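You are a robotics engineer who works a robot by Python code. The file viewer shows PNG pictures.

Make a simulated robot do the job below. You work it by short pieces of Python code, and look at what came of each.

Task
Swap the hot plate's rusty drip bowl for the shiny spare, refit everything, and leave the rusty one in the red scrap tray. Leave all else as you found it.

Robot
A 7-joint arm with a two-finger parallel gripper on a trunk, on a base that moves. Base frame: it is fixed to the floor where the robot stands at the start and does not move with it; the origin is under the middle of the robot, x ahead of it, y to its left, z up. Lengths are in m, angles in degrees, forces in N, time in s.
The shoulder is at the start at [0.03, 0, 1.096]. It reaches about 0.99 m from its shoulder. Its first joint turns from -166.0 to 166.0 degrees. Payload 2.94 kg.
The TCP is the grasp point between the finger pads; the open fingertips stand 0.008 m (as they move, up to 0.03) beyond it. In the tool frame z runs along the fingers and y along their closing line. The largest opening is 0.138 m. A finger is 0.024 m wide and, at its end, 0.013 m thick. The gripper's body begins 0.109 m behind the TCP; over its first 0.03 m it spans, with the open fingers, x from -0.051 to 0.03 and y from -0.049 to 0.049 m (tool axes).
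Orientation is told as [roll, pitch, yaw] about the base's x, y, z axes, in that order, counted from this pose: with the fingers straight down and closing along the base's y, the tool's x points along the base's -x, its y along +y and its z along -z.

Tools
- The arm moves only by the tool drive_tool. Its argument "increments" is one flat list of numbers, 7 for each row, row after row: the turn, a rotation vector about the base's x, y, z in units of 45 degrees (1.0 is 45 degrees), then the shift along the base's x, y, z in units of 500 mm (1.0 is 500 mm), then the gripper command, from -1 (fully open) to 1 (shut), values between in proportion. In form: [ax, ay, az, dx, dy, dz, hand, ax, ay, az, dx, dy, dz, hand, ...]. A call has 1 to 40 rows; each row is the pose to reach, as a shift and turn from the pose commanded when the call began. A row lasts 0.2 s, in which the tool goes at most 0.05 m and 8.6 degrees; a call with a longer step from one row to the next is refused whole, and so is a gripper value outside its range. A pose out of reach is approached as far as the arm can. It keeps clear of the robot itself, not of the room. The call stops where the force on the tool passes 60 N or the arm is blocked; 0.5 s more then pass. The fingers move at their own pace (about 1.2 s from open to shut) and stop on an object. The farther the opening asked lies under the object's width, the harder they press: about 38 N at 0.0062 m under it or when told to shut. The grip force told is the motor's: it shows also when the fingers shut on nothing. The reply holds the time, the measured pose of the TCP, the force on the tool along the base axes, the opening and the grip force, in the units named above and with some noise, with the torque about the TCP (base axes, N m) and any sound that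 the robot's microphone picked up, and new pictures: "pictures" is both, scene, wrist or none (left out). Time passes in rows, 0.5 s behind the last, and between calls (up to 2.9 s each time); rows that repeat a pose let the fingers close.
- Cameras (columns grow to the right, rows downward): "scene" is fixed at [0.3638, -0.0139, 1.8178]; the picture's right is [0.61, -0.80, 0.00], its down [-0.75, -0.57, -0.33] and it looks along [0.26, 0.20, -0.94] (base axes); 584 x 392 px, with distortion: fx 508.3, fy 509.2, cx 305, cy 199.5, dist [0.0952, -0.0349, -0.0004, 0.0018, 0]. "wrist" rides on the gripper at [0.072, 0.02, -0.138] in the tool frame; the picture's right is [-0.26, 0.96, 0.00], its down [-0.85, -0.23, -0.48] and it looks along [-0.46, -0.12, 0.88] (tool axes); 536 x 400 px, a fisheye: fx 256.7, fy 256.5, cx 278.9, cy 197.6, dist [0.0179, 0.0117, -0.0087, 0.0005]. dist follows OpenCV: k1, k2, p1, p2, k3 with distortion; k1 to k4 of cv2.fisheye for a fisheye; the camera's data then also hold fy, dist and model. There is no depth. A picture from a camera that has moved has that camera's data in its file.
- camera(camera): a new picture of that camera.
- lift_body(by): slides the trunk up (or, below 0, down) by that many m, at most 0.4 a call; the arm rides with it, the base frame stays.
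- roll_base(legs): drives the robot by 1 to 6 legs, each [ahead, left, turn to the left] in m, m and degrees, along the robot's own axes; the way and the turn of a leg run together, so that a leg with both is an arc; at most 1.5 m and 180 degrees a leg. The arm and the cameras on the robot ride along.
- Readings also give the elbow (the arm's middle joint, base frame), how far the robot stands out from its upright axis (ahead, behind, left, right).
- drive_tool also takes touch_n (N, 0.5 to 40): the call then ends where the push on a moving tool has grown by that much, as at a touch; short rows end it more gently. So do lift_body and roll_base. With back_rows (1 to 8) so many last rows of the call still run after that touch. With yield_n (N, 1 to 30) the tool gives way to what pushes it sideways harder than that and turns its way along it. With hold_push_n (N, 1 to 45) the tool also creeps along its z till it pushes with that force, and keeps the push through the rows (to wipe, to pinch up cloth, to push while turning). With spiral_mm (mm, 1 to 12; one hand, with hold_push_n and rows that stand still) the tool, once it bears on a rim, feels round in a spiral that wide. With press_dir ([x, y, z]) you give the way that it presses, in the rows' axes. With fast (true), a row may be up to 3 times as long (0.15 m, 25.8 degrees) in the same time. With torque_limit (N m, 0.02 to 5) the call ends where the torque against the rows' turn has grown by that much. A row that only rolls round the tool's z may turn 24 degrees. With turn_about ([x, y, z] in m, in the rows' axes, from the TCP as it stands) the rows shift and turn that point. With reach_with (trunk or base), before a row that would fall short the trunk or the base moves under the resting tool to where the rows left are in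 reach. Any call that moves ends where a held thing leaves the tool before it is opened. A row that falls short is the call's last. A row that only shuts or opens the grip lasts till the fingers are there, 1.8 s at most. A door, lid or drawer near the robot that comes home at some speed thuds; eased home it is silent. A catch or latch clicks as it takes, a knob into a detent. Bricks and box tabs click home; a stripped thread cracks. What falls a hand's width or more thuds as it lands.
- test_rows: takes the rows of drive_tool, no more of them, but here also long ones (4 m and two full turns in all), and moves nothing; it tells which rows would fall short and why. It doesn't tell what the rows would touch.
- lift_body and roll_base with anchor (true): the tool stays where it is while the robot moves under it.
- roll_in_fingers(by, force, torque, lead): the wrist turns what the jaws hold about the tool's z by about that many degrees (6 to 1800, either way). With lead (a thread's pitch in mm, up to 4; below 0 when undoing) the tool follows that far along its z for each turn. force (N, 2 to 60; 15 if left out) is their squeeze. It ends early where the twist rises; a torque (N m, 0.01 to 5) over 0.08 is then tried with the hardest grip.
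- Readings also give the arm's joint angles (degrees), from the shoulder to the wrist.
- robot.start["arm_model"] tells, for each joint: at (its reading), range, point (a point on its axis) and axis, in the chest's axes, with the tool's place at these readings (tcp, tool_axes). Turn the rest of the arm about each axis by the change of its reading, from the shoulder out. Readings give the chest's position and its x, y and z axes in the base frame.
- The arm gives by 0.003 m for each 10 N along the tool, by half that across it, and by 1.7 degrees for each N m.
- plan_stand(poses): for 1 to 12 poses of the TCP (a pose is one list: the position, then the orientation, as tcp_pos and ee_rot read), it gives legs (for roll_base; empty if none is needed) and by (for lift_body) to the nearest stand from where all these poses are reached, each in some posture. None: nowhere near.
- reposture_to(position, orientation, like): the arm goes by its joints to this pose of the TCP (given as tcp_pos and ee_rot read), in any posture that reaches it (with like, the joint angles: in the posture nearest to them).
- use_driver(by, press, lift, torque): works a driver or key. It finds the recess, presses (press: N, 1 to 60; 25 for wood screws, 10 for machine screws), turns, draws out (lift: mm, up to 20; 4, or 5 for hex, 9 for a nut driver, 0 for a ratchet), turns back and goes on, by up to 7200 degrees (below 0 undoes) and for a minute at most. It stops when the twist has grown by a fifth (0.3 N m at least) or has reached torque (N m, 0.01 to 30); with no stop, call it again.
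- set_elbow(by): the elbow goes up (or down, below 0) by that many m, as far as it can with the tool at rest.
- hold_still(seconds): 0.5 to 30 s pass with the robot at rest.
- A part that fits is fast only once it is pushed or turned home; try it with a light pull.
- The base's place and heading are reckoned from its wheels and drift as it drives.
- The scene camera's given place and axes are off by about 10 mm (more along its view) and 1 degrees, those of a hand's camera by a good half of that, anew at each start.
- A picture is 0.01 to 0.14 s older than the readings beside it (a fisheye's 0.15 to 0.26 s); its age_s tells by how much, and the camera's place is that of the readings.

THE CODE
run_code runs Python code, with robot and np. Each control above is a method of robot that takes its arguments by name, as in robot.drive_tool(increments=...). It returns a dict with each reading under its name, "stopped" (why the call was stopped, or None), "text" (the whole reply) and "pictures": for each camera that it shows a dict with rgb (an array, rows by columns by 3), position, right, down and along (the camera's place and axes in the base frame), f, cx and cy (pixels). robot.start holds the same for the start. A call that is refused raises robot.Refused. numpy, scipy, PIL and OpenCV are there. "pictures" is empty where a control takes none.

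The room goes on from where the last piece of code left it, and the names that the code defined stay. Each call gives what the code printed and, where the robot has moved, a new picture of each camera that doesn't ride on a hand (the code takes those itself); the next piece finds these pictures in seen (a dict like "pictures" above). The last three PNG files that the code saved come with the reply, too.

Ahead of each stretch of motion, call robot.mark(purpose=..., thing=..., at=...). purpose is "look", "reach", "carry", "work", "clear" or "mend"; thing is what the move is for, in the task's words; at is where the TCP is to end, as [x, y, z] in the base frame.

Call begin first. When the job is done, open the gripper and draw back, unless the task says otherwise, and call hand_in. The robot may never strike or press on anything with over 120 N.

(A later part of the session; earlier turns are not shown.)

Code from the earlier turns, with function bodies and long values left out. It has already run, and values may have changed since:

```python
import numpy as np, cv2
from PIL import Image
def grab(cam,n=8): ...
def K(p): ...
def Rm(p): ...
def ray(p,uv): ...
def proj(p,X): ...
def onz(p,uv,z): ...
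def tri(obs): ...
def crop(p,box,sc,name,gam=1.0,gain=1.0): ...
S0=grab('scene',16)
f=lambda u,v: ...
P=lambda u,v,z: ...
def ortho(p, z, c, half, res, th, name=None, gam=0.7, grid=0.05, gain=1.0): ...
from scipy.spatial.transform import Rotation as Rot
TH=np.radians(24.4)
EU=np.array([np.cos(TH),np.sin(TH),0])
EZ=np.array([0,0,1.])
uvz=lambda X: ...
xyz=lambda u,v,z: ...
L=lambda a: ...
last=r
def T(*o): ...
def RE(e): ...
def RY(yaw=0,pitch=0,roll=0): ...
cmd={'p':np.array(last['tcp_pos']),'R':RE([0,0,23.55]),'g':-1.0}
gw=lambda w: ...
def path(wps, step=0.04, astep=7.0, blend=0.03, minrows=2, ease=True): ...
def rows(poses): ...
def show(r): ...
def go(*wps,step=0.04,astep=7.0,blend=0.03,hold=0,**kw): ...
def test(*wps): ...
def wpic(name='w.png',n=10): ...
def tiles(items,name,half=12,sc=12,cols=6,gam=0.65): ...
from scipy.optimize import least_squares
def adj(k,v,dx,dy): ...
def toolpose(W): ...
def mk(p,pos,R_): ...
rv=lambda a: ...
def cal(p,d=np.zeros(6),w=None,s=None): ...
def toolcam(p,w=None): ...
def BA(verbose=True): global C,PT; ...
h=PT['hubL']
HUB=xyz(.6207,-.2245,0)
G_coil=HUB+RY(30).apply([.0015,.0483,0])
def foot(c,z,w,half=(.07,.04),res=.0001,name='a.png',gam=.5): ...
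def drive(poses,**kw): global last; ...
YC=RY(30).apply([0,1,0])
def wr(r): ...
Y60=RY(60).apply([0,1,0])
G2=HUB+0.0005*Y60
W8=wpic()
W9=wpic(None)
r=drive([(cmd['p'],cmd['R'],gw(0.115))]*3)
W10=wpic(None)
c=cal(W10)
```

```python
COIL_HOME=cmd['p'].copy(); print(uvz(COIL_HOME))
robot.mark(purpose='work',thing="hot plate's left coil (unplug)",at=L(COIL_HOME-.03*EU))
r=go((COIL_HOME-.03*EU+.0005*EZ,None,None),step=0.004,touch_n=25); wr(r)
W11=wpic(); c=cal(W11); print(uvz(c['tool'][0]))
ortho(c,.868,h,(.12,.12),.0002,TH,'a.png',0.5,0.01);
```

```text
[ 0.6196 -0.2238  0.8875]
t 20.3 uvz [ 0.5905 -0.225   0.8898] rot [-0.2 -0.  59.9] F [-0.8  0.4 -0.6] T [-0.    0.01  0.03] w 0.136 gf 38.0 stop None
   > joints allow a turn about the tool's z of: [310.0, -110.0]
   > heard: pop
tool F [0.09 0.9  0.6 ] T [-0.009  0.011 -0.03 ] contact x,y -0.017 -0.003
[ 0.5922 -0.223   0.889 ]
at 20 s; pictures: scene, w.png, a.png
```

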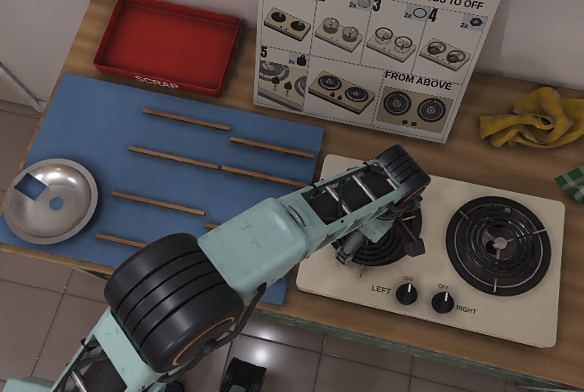

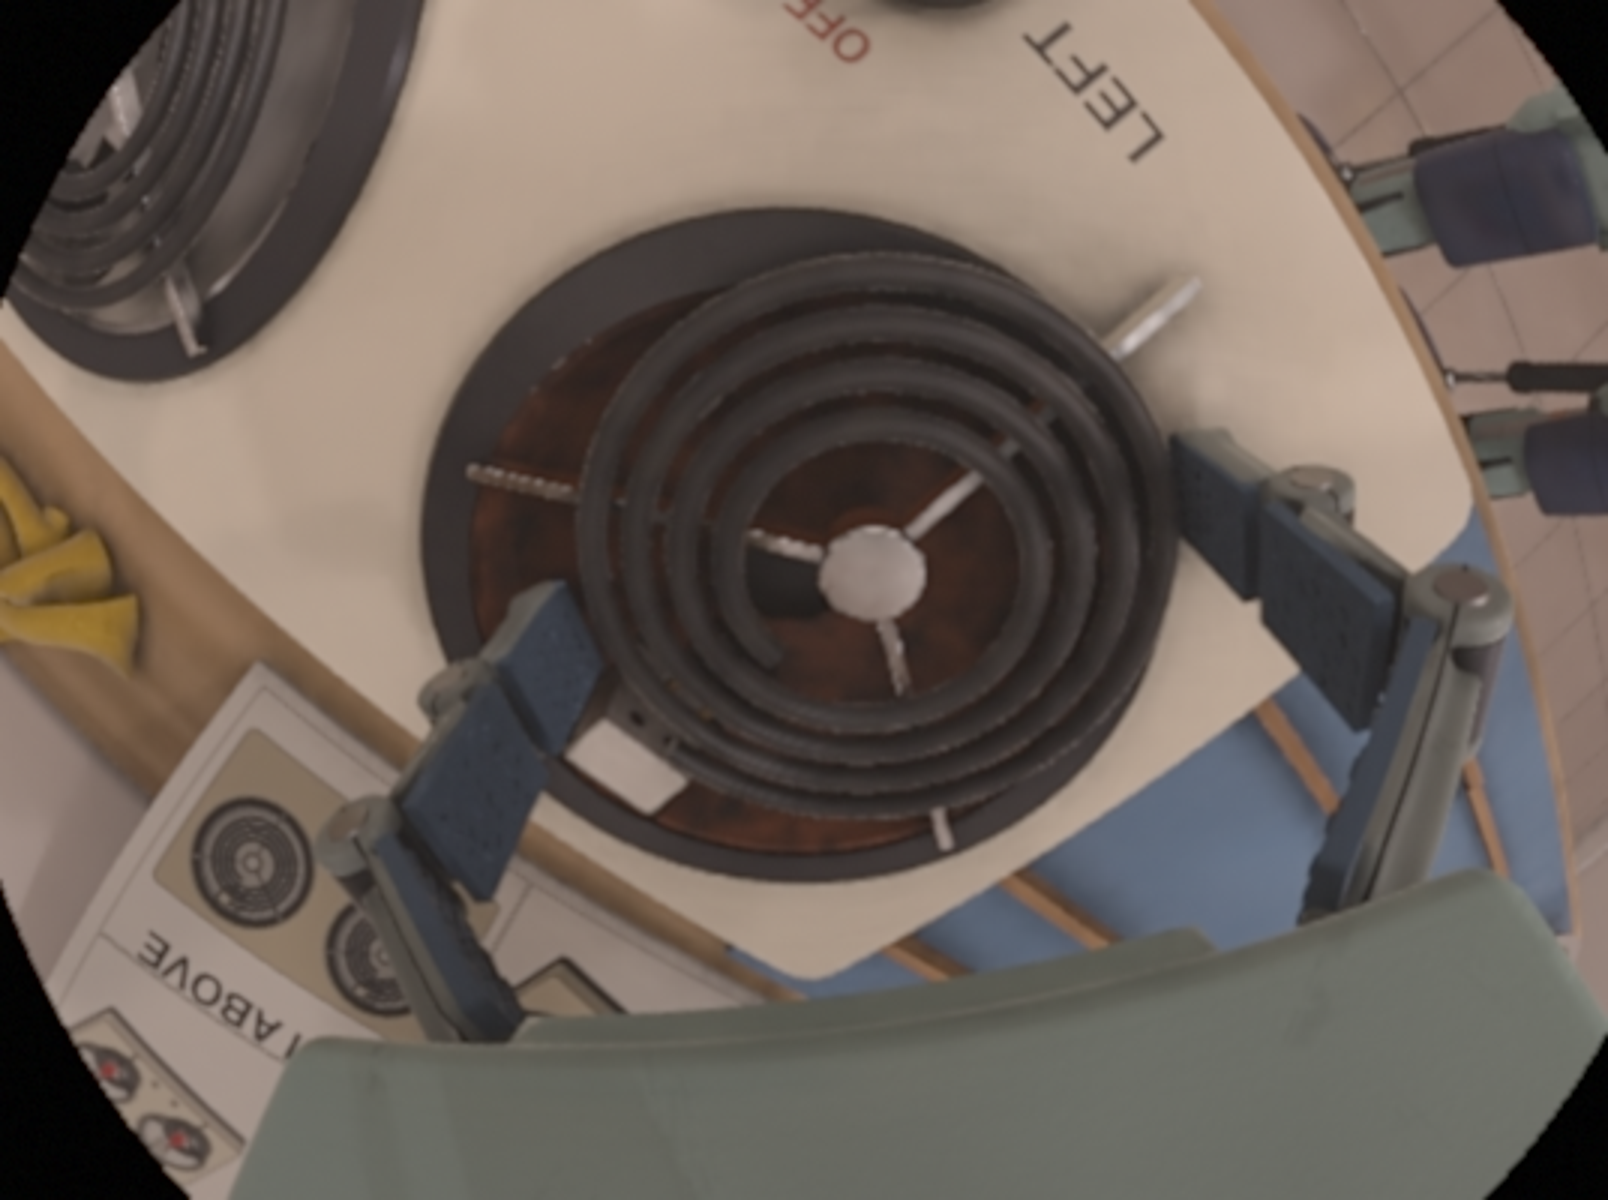

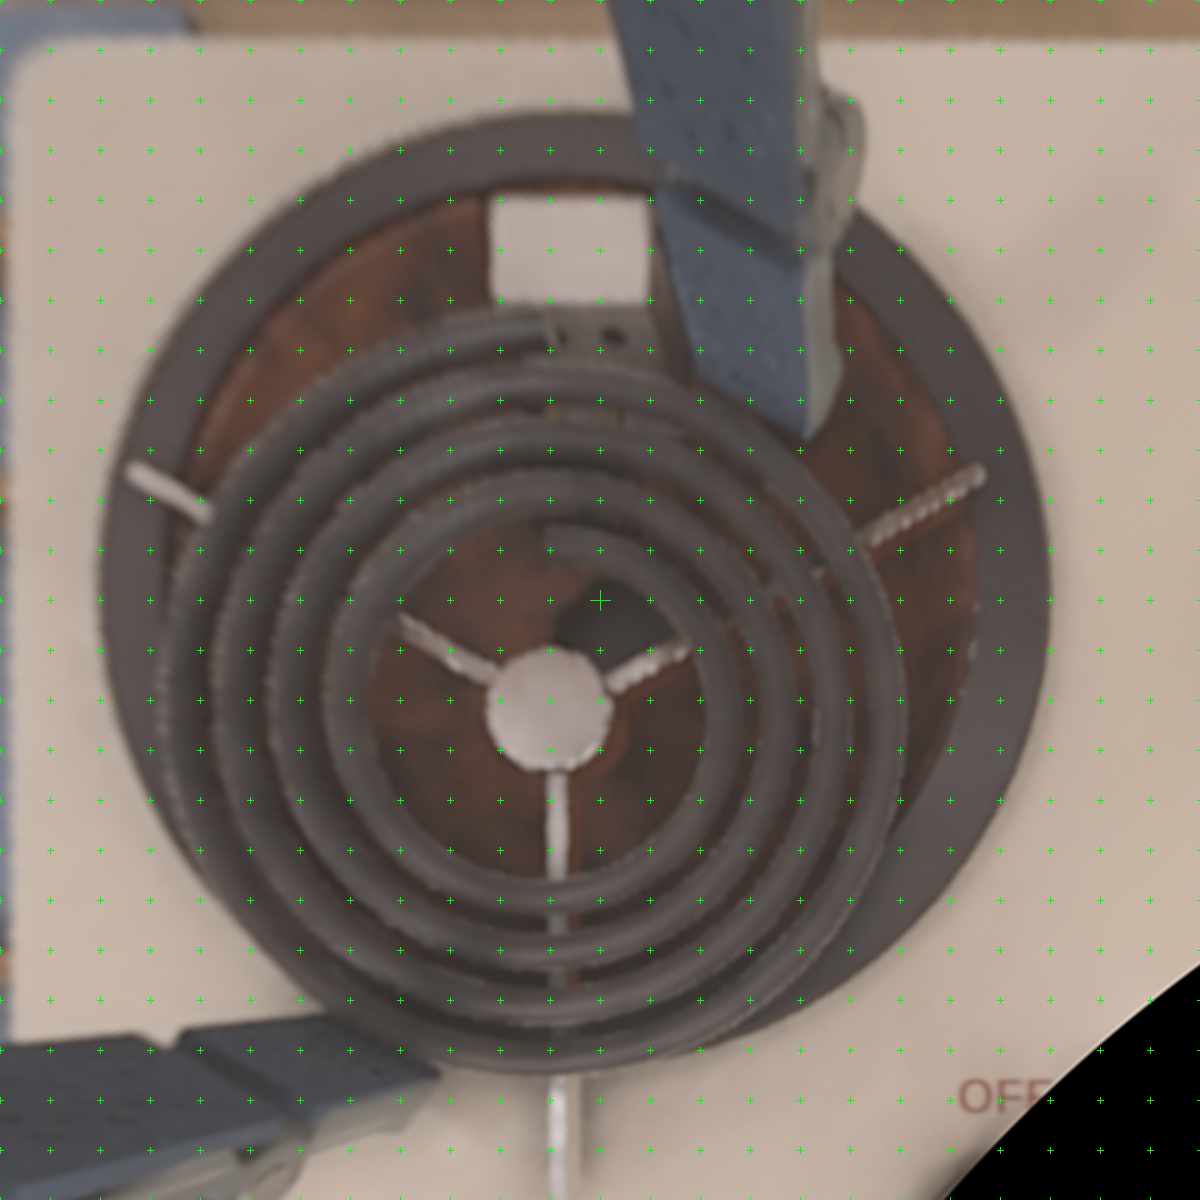

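```python
PARK=xyz(.529,.004,0)
robot.mark(purpose='carry',thing="hot plate's left coil",at=L(PARK+.838*EZ))
p=cmd['p'].copy()
r=go((p+.06*EZ-.003*EU,None,None),(PARK+.947*EZ,None,None),(PARK+.868*EZ,None,None),step=0.03,blend=0.03); wr(r)
W12=wpic(); c=cal(W12); print(uvz(c['tool'][0]))
S2=grab('scene',10); crop(S2,(312,160,432,280),9,'b.png',0.55)
```

```text
t 21.3 uvz [ 0.5826 -0.2049  0.946 ] rot [-0.2 -0.  59.9] F [-0.1 -0.3  0.3] T [ 0.01 -0.03 -0.02] w 0.1151 gf 0.0 stop stopped in row 4: the held thing left the tool; the commanded pose is now the measured one
   > joints allow a turn about the tool's z of: [310.0, -110.0]
   > stopped in row 4: the held thing left the tool; the commanded pose is now the measured one
tool F [ 0.3  -0.03 -0.3 ] T [ 0.018 -0.022  0.02 ] contact x,y -0.0807 -0.0589
[ 0.5843 -0.2018  0.9473]
at 21 s; pictures: scene, w.png, b.png
```

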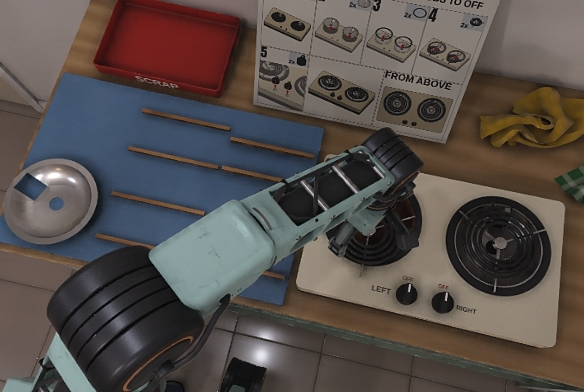

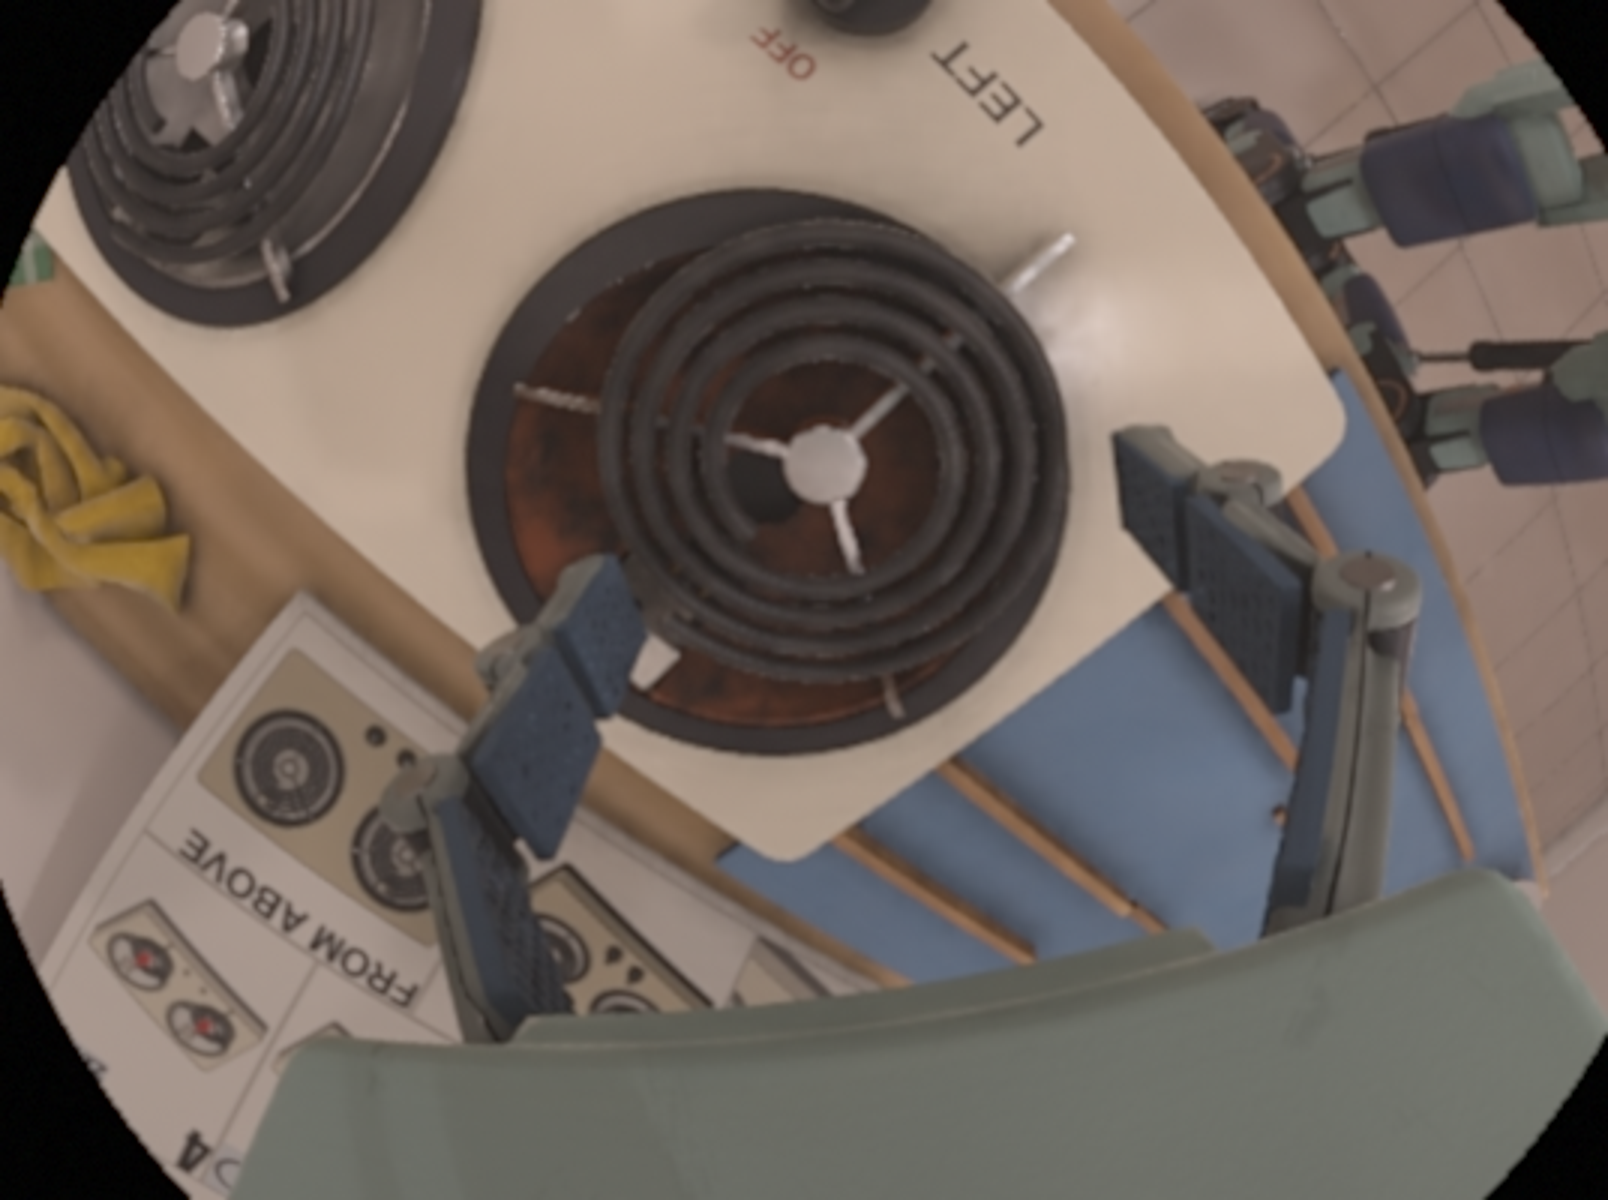

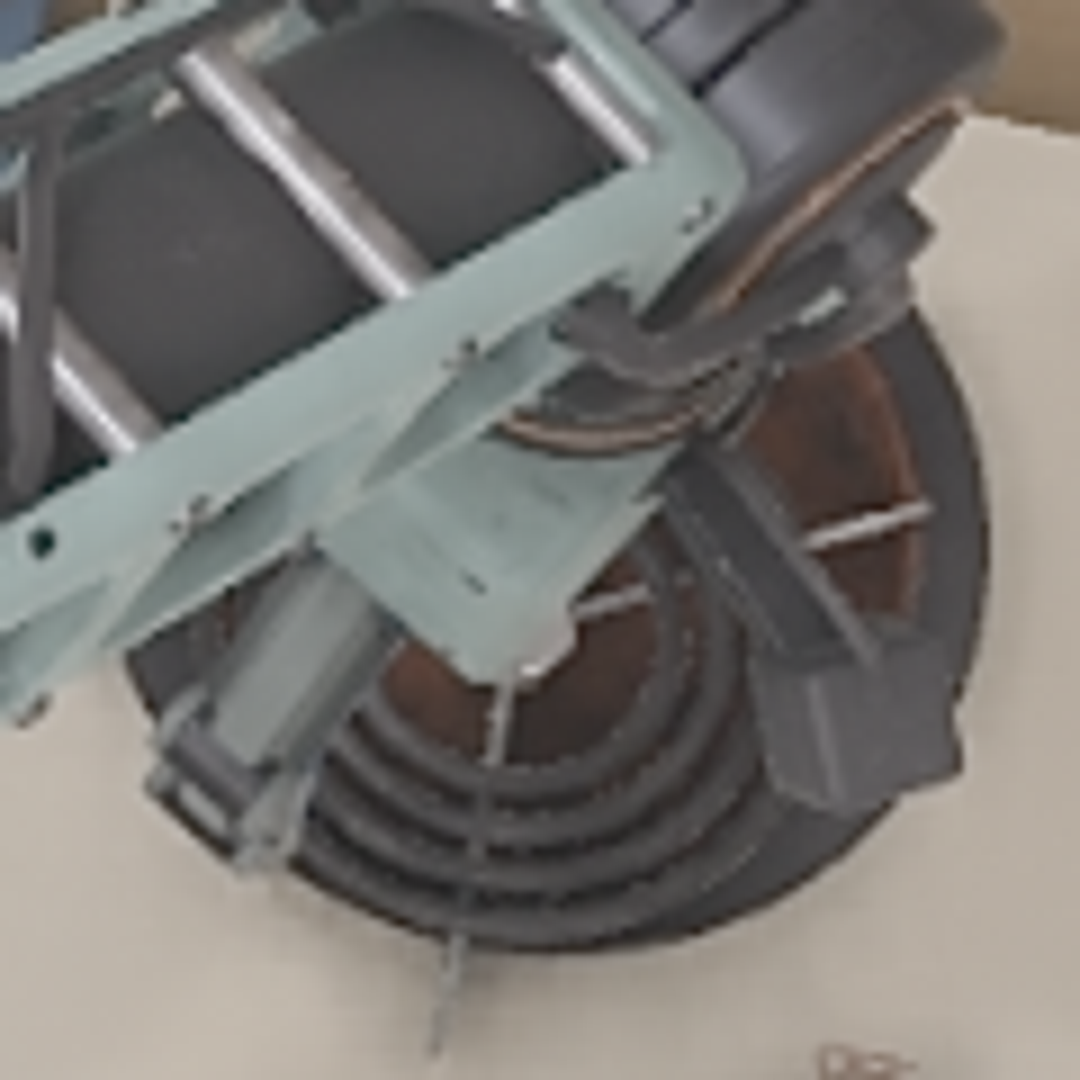

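```python
def rig(c,model,uv,x0):
    def res(x): return (proj(c,x[:3]+(RY(0)*Rot.from_rotvec(x[3:])).apply(model))-np.array(uv)).ravel()
    s=least_squares(res,np.r_[x0,0,0,0]); print(uvz(s.x[:3]),'rot about u,v,z',np.degrees(s.x[3:]).round(1),'res',s.fun.round(1)); return s.x
CM=np.array([[0,0,0],[-.09,0,-.006],[.045,-.0779,-.006],[.045,.0779,-.006]])
for W,pts in ((W8,[(869,545),(1176,270),(496,449),(940,811)]),(W11,[(873,575),(1199,280),(468,470),(945,850)]),(W12,[(825,465),(1074,236),(516,388),(897,718)])):
    rig(cal(W),CM,[f(*a) for a in pts],h)
a=ortho(cal(W11),.873,h,(.11,.13),.00025,TH,None,0.5,0.01); b=ortho(cal(W12),.873,h,(.11,.13),.00025,TH,None,0.5,0.01)
Image.fromarray(np.hstack([a,b])).save('a.png')
crop(W11,(170,190,290,290),12,'b.png',0.5)
crop(W12,(185,160,285,245),14,'c.png',0.5)
```

```text
[ 0.6222 -0.2231  0.883 ] rot about u,v,z [0.6 1.1 0.2] res [ 0.1  1.  -0.5  0.2 -0.4 -1.   0.8 -0.3]
[ 0.5927 -0.2214  0.8869] rot about u,v,z [ 0.3 -1.1 -0.2] res [ 0.1  0.8 -0.3 -0.  -0.2 -0.7  0.5 -0.2]
[ 0.5894 -0.2113  0.8906] rot about u,v,z [ 0.8 -1.  -0.3] res [ 0.1  0.6 -0.3 -0.1 -0.1 -0.5  0.2 -0.1]
at 21 s; pictures: a.png, b.png, c.png
```

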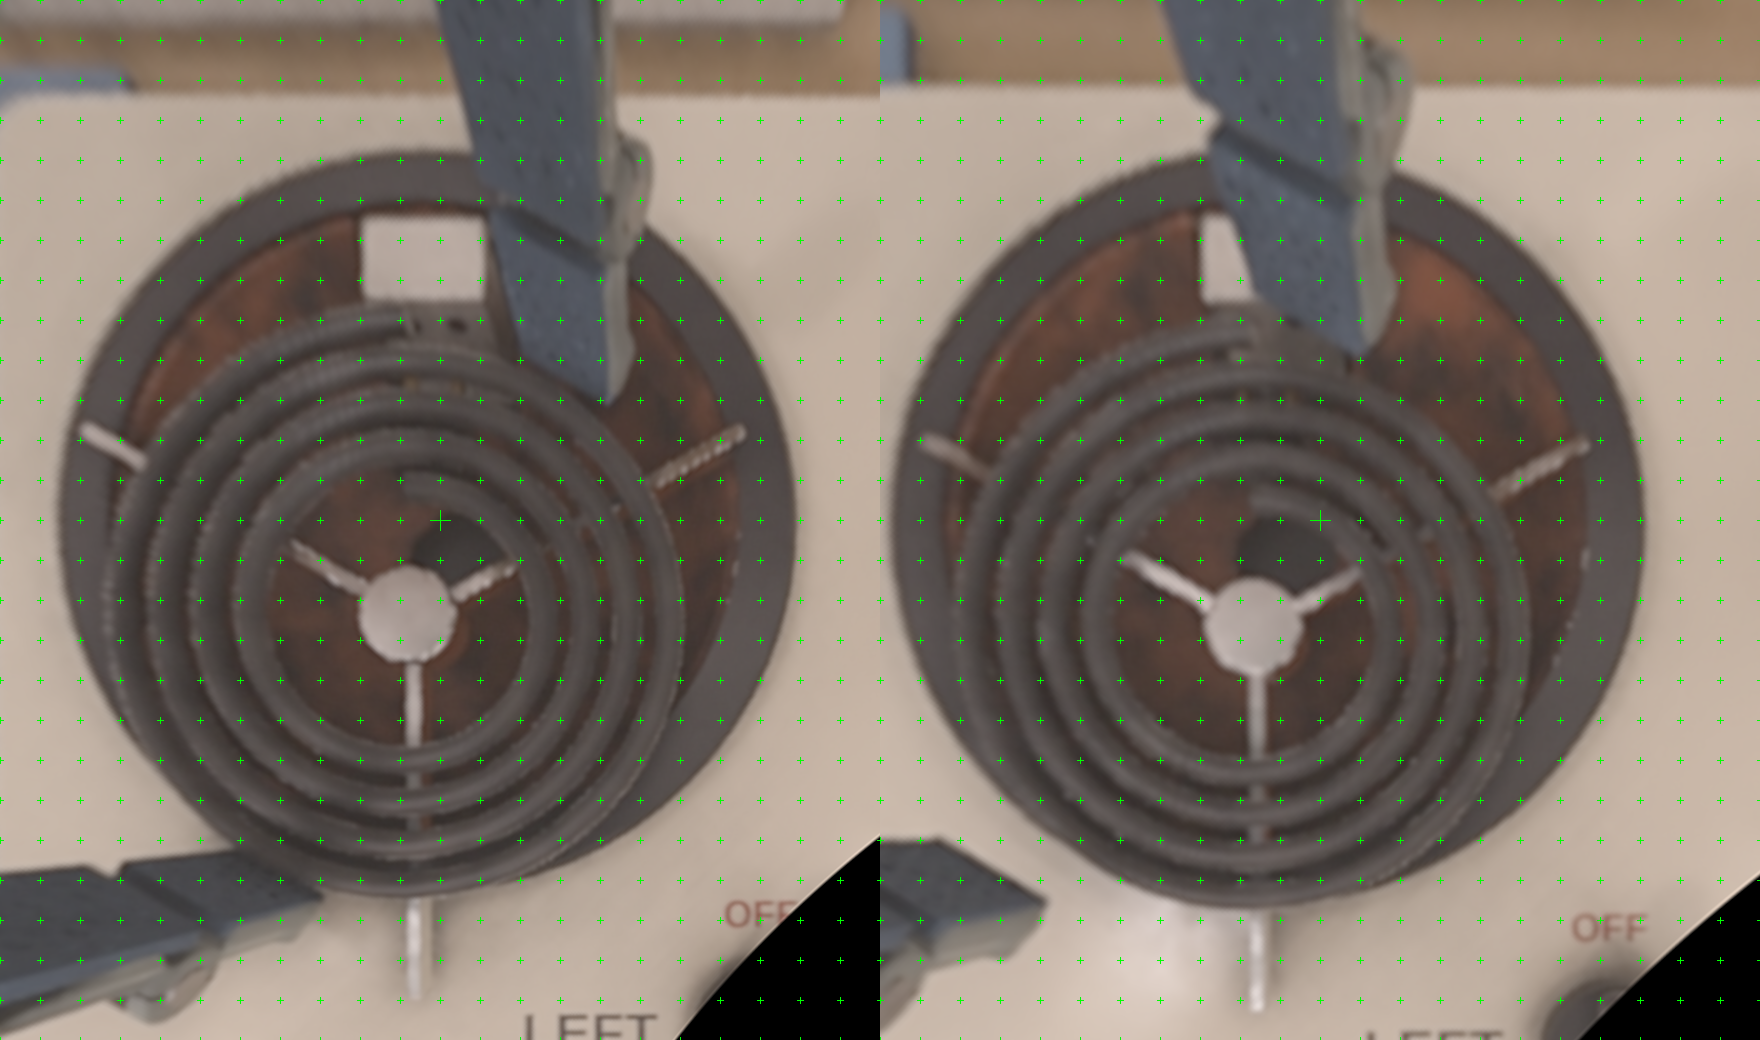

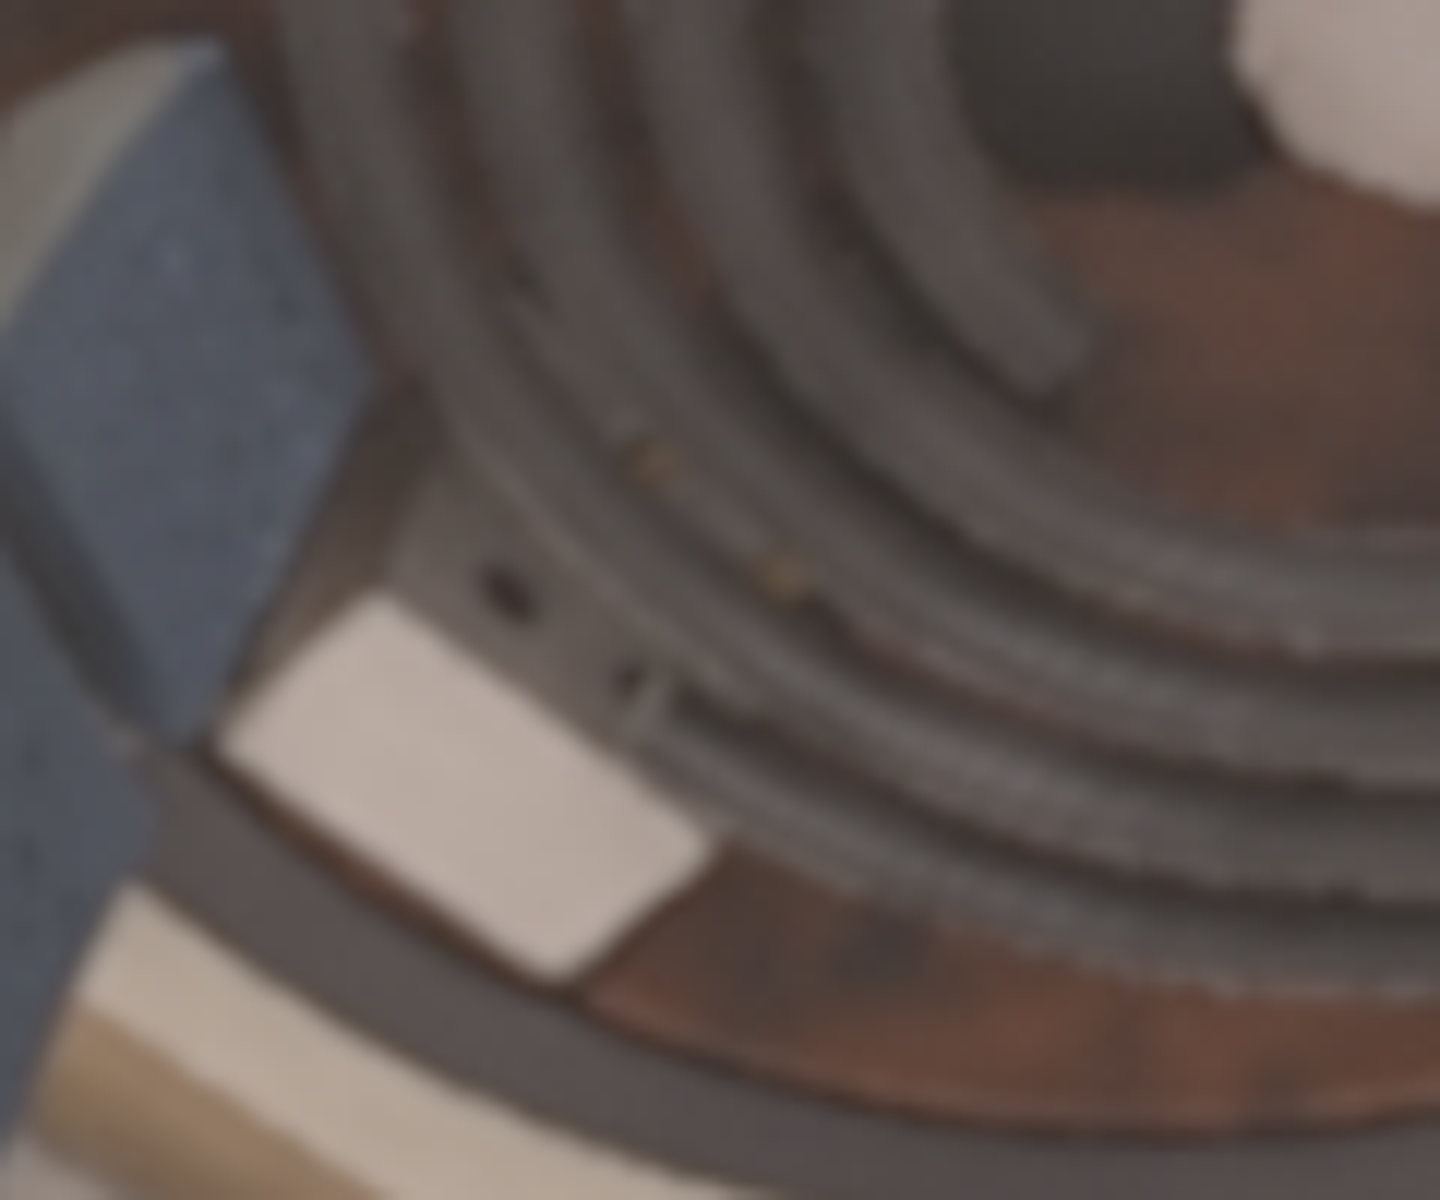

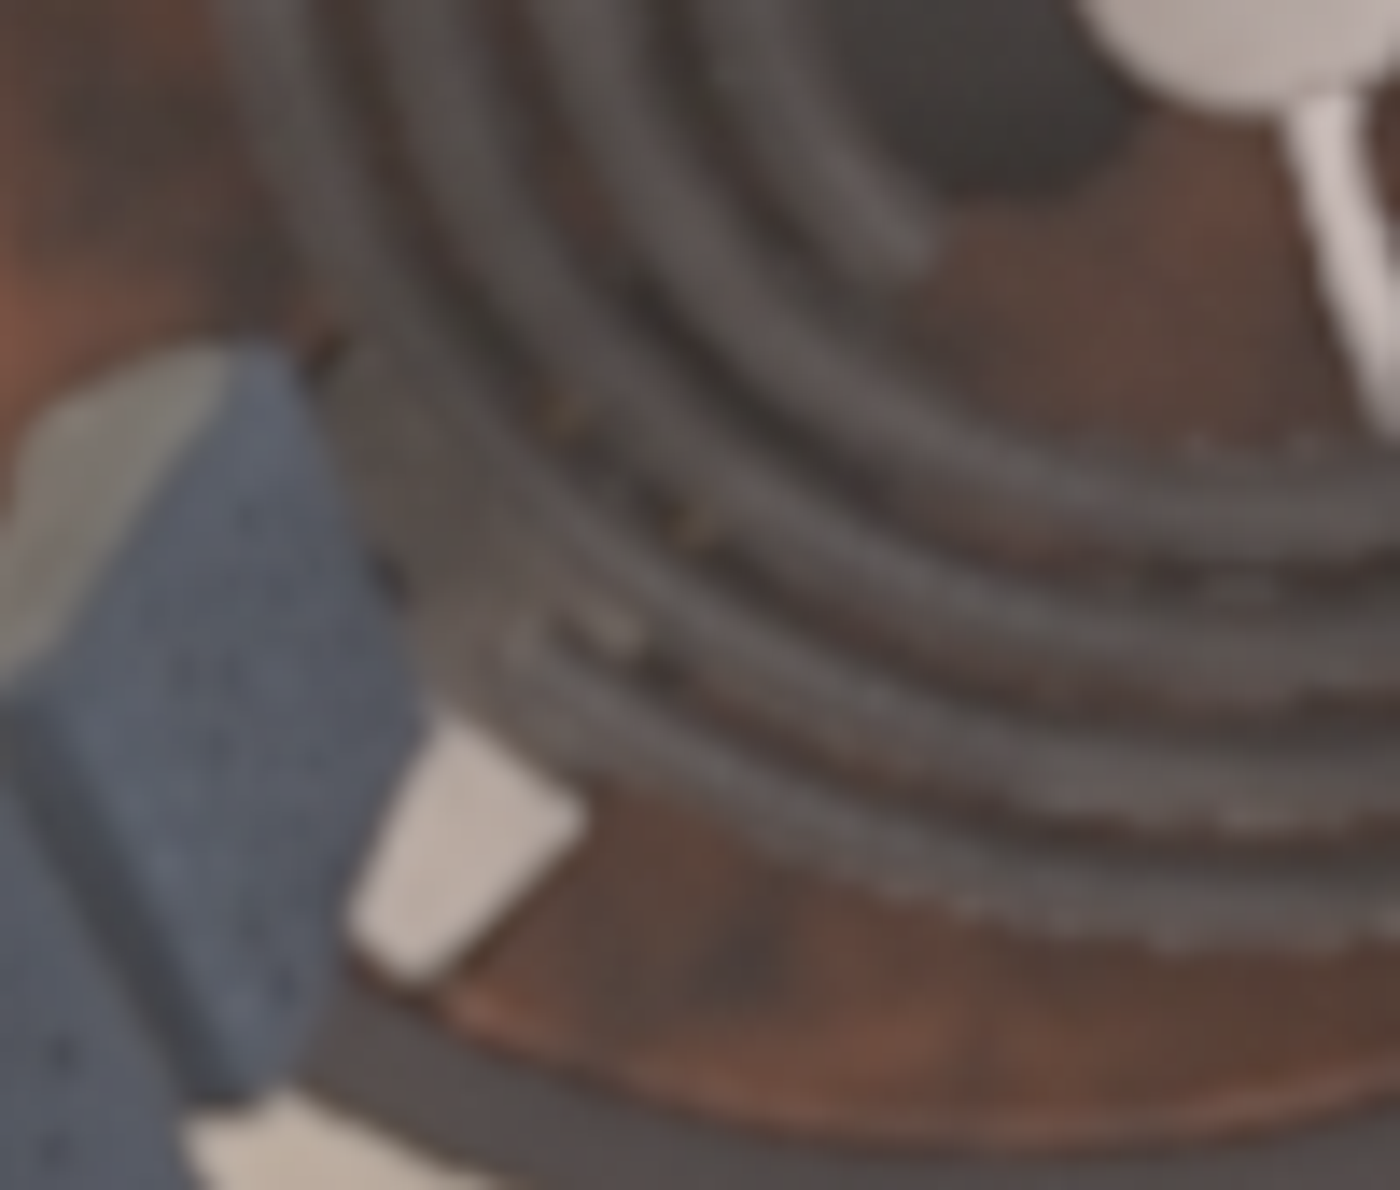

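```python
_drive=drive
def drive(poses,**kw):
    r=_drive(poses,**kw)
    if r['stopped'] and 'now the measured one' in r['text']:
        cmd['p']=np.array(r['tcp_pos']); cmd['R']=RE(r['ee_rot'])
    return r
cmd['p']=0.5*(np.array(last['tcp_pos'])+cal(W12)['tool'][0]); cmd['R']=RY(60)
G3=xyz(.5866,-.2218,0)
robot.mark(purpose='mend',thing="hot plate's left coil (grip anew)",at=L(G3+.884*EZ))
go((G3+.93*EZ,None,-1.0),(G3+.903*EZ,None,None),step=0.015,blend=0.01)
W13=wpic(); c=cal(W13); print(uvz(c['tool'][0]))
foot(c,.8845,last['width'],half=(.095,.05),res=.00011)
```

```text
t 22.9 uvz [ 0.5873 -0.2215  0.9028] rot [-0.1  0.  59.9] F [ 0.1 -0.   0.3] T [0.01 0.02 0.03] w 0.1379 gf 0.0 stop None
   > joints allow a turn about the tool's z of: [310.0, -110.0]
[ 0.5878 -0.2214  0.9019]
at 23 s; pictures: scene, w.png, a.png
```

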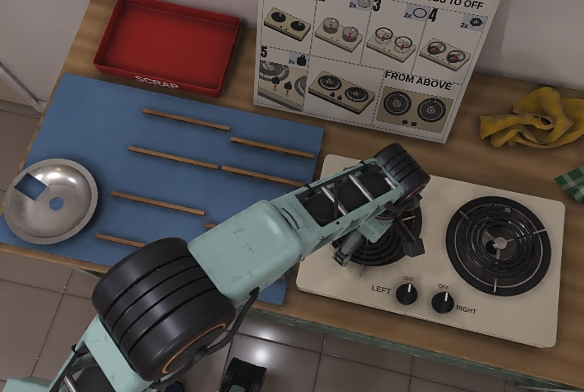

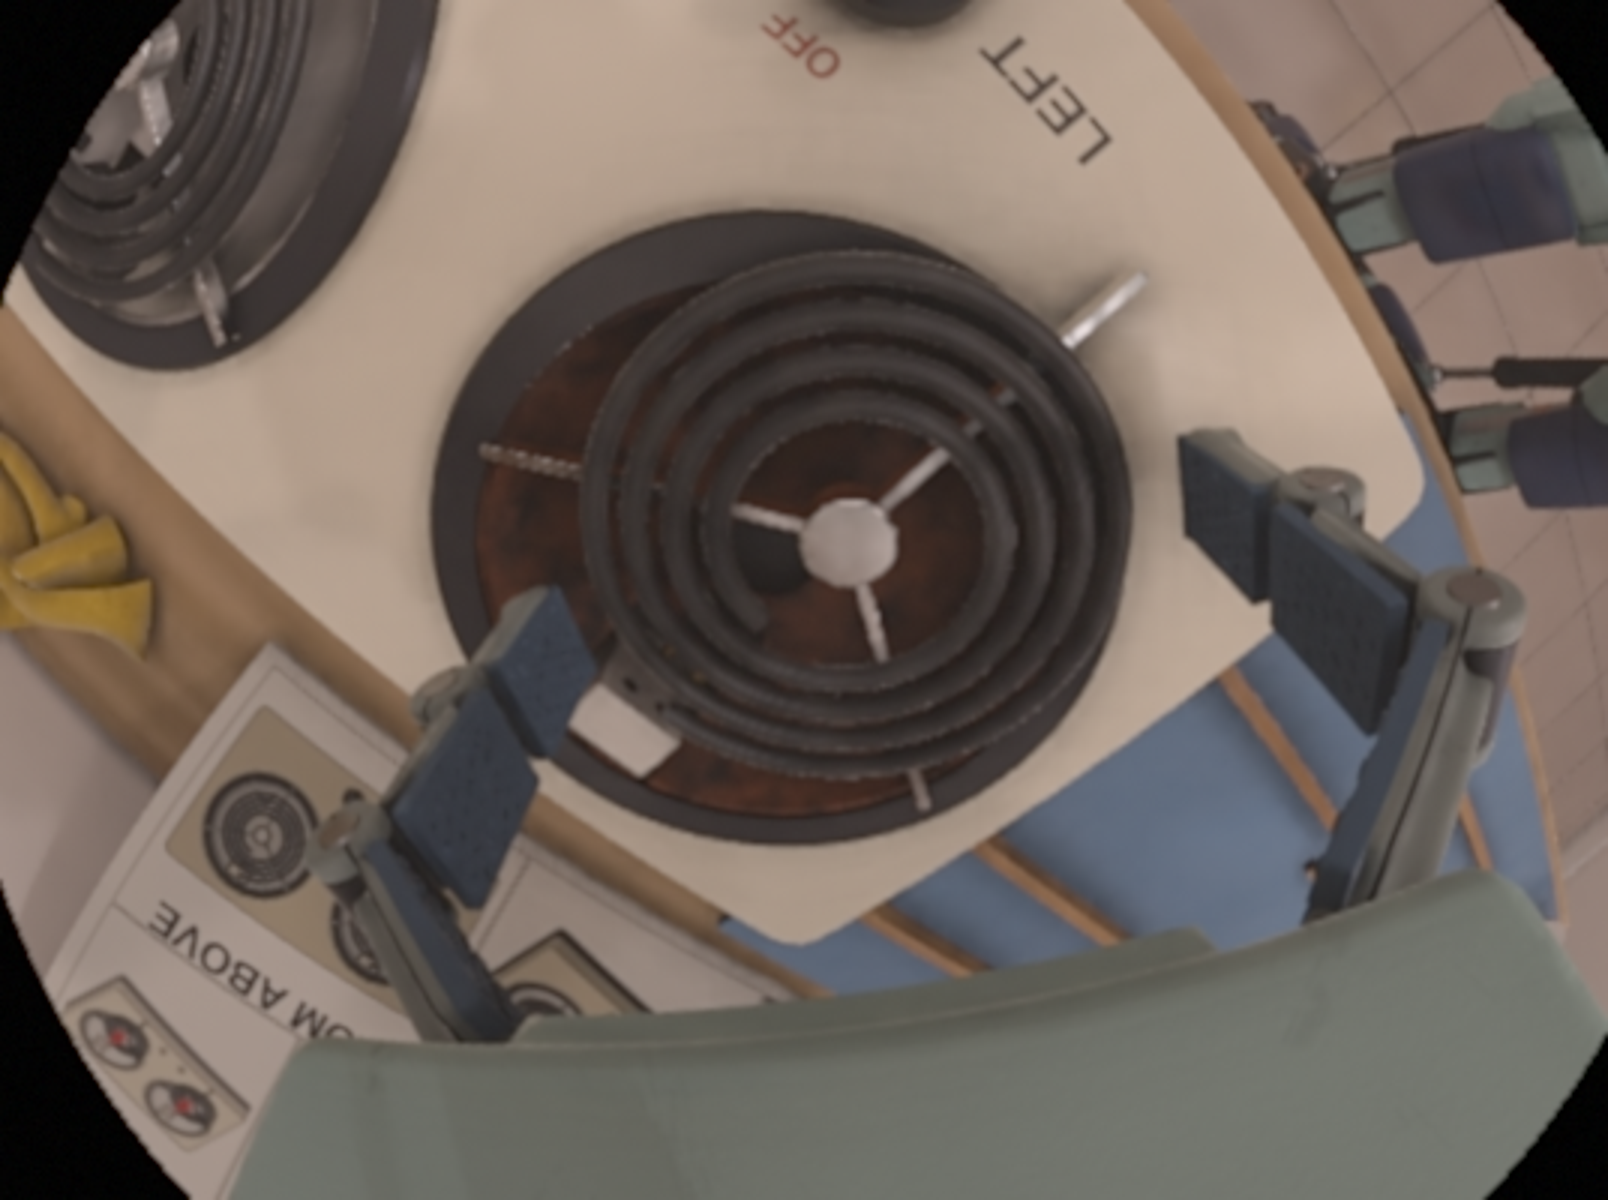

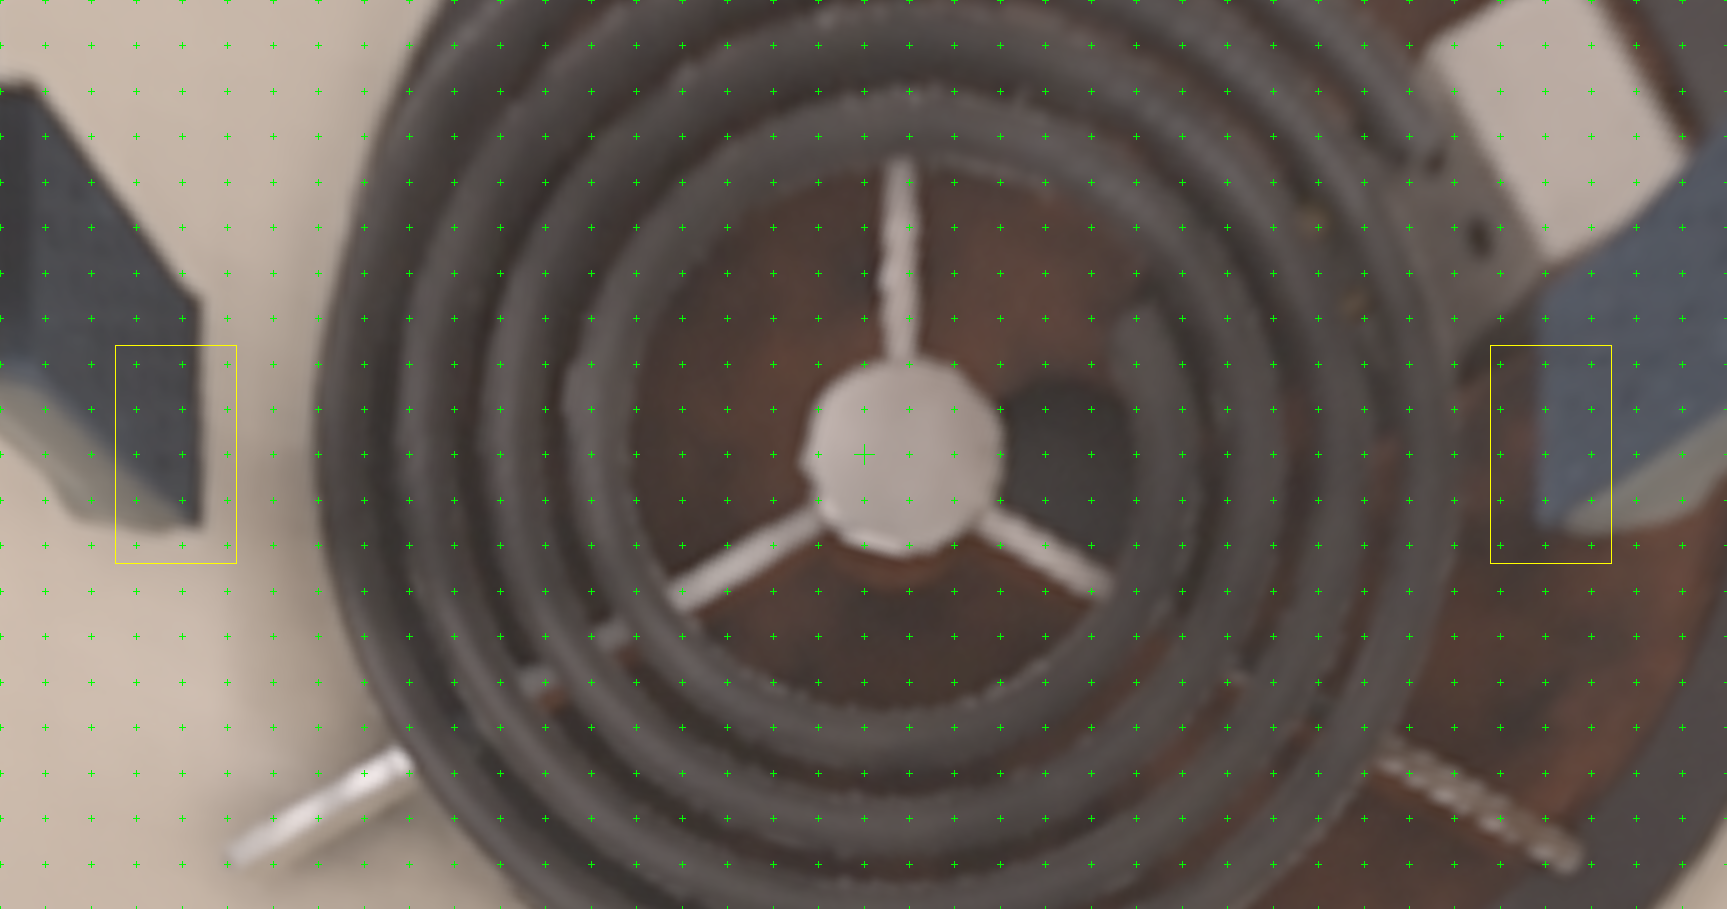

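```python
S2=grab('scene',10)
def shift(a,b,box):
    x0,y0,x1,y1=box; g=lambda p:cv2.cvtColor(p['rgb'].astype(np.float32),cv2.COLOR_RGB2GRAY)[y0:y1,x0:x1].copy()
    M=np.eye(2,3,dtype=np.float32); cc,M=cv2.findTransformECC(g(a),g(b),M,cv2.MOTION_TRANSLATION,(3,100,1e-6),None,3); return M[:,2].round(2),round(cc,3)
print('plate shift px',shift(S0,S2,(440,190,560,310)),shift(S0,S2,(365,275,480,320)))
G3=G3-.0045*Y60
TIP=0.008
go((G3+.900*EZ,None,None))
r=go((G3+.8845*EZ,None,None),step=0.0025,touch_n=2.5); wr(r)
W14=wpic(None); foot(cal(W14),.8845,last['width'],half=(.095,.05),res=.00011)
if not r['stopped']:
    r=drive([(cmd['p'],cmd['R'],gw(0.115))]*2); wr(r)
    robot.mark(purpose='work',thing="hot plate's left coil (unplug)",at=L(cmd['p']-.02*EU))
    r=go((cmd['p']-.02*EU+.001*EZ,None,None),step=0.004,touch_n=12); wr(r)
    W15=wpic(); foot(cal(W15),.8845,last['width'],half=(.095,.05),res=.00011,name='b.png')
```

```text
plate shift px (array([-0.06, -0.02], dtype=float32), 0.995) (array([-0.04,  0.03], dtype=float32), 0.966)
t 23.7 uvz [ 0.5902 -0.2236  0.9   ] rot [ 0.   0.  59.9] F [-0.  -0.1 -0.6] T [0.03 0.02 0.01] w 0.1379 gf 0.1 stop None
   > joints allow a turn about the tool's z of: [310.0, -110.0]
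t 26.0 uvz [ 0.5919 -0.2257  0.8846] rot [-0.1  0.  59.9] F [-0.4  0.1  0.7] T [ 0.05 -0.04  0.03] w 0.1379 gf 0.0 stop None
   > joints allow a turn about the tool's z of: [310.0, -110.0]
tool F [ 0.14  0.39 -0.7 ] T [ 0.014 -0.062 -0.03 ] contact x,y -0.0897 -0.0243
t 27.0 uvz [ 0.5915 -0.225   0.8847] rot [-0.1  0.  59.9] F [0.1 0.8 0.8] T [0.11 0.   0.07] w 0.136 gf 38.3 stop None
   > mean force: [-0.29, 0.1, 0.84]
   > joints allow a turn about the tool's z of: [310.0, -110.0]
tool F [-0.78  0.28 -0.8 ] T [-0.06  -0.095 -0.07 ] contact x,y -0.1105 0.0718
t 28.7 uvz [ 0.5697 -0.2249  0.886 ] rot [-0.1  0.  59.9] F [ 0.1 -0.2 -1. ] T [0.   0.01 0.03] w 0.136 gf 38.0 stop None
   > joints allow a turn about the tool's z of: [310.0, -110.0]
tool F [ 0.08 -0.21  1.  ] T [-0.01   0.001 -0.03 ] contact x,y -0.0003 -0.0116
at 29 s; pictures: scene, a.png, w.png, b.png
```

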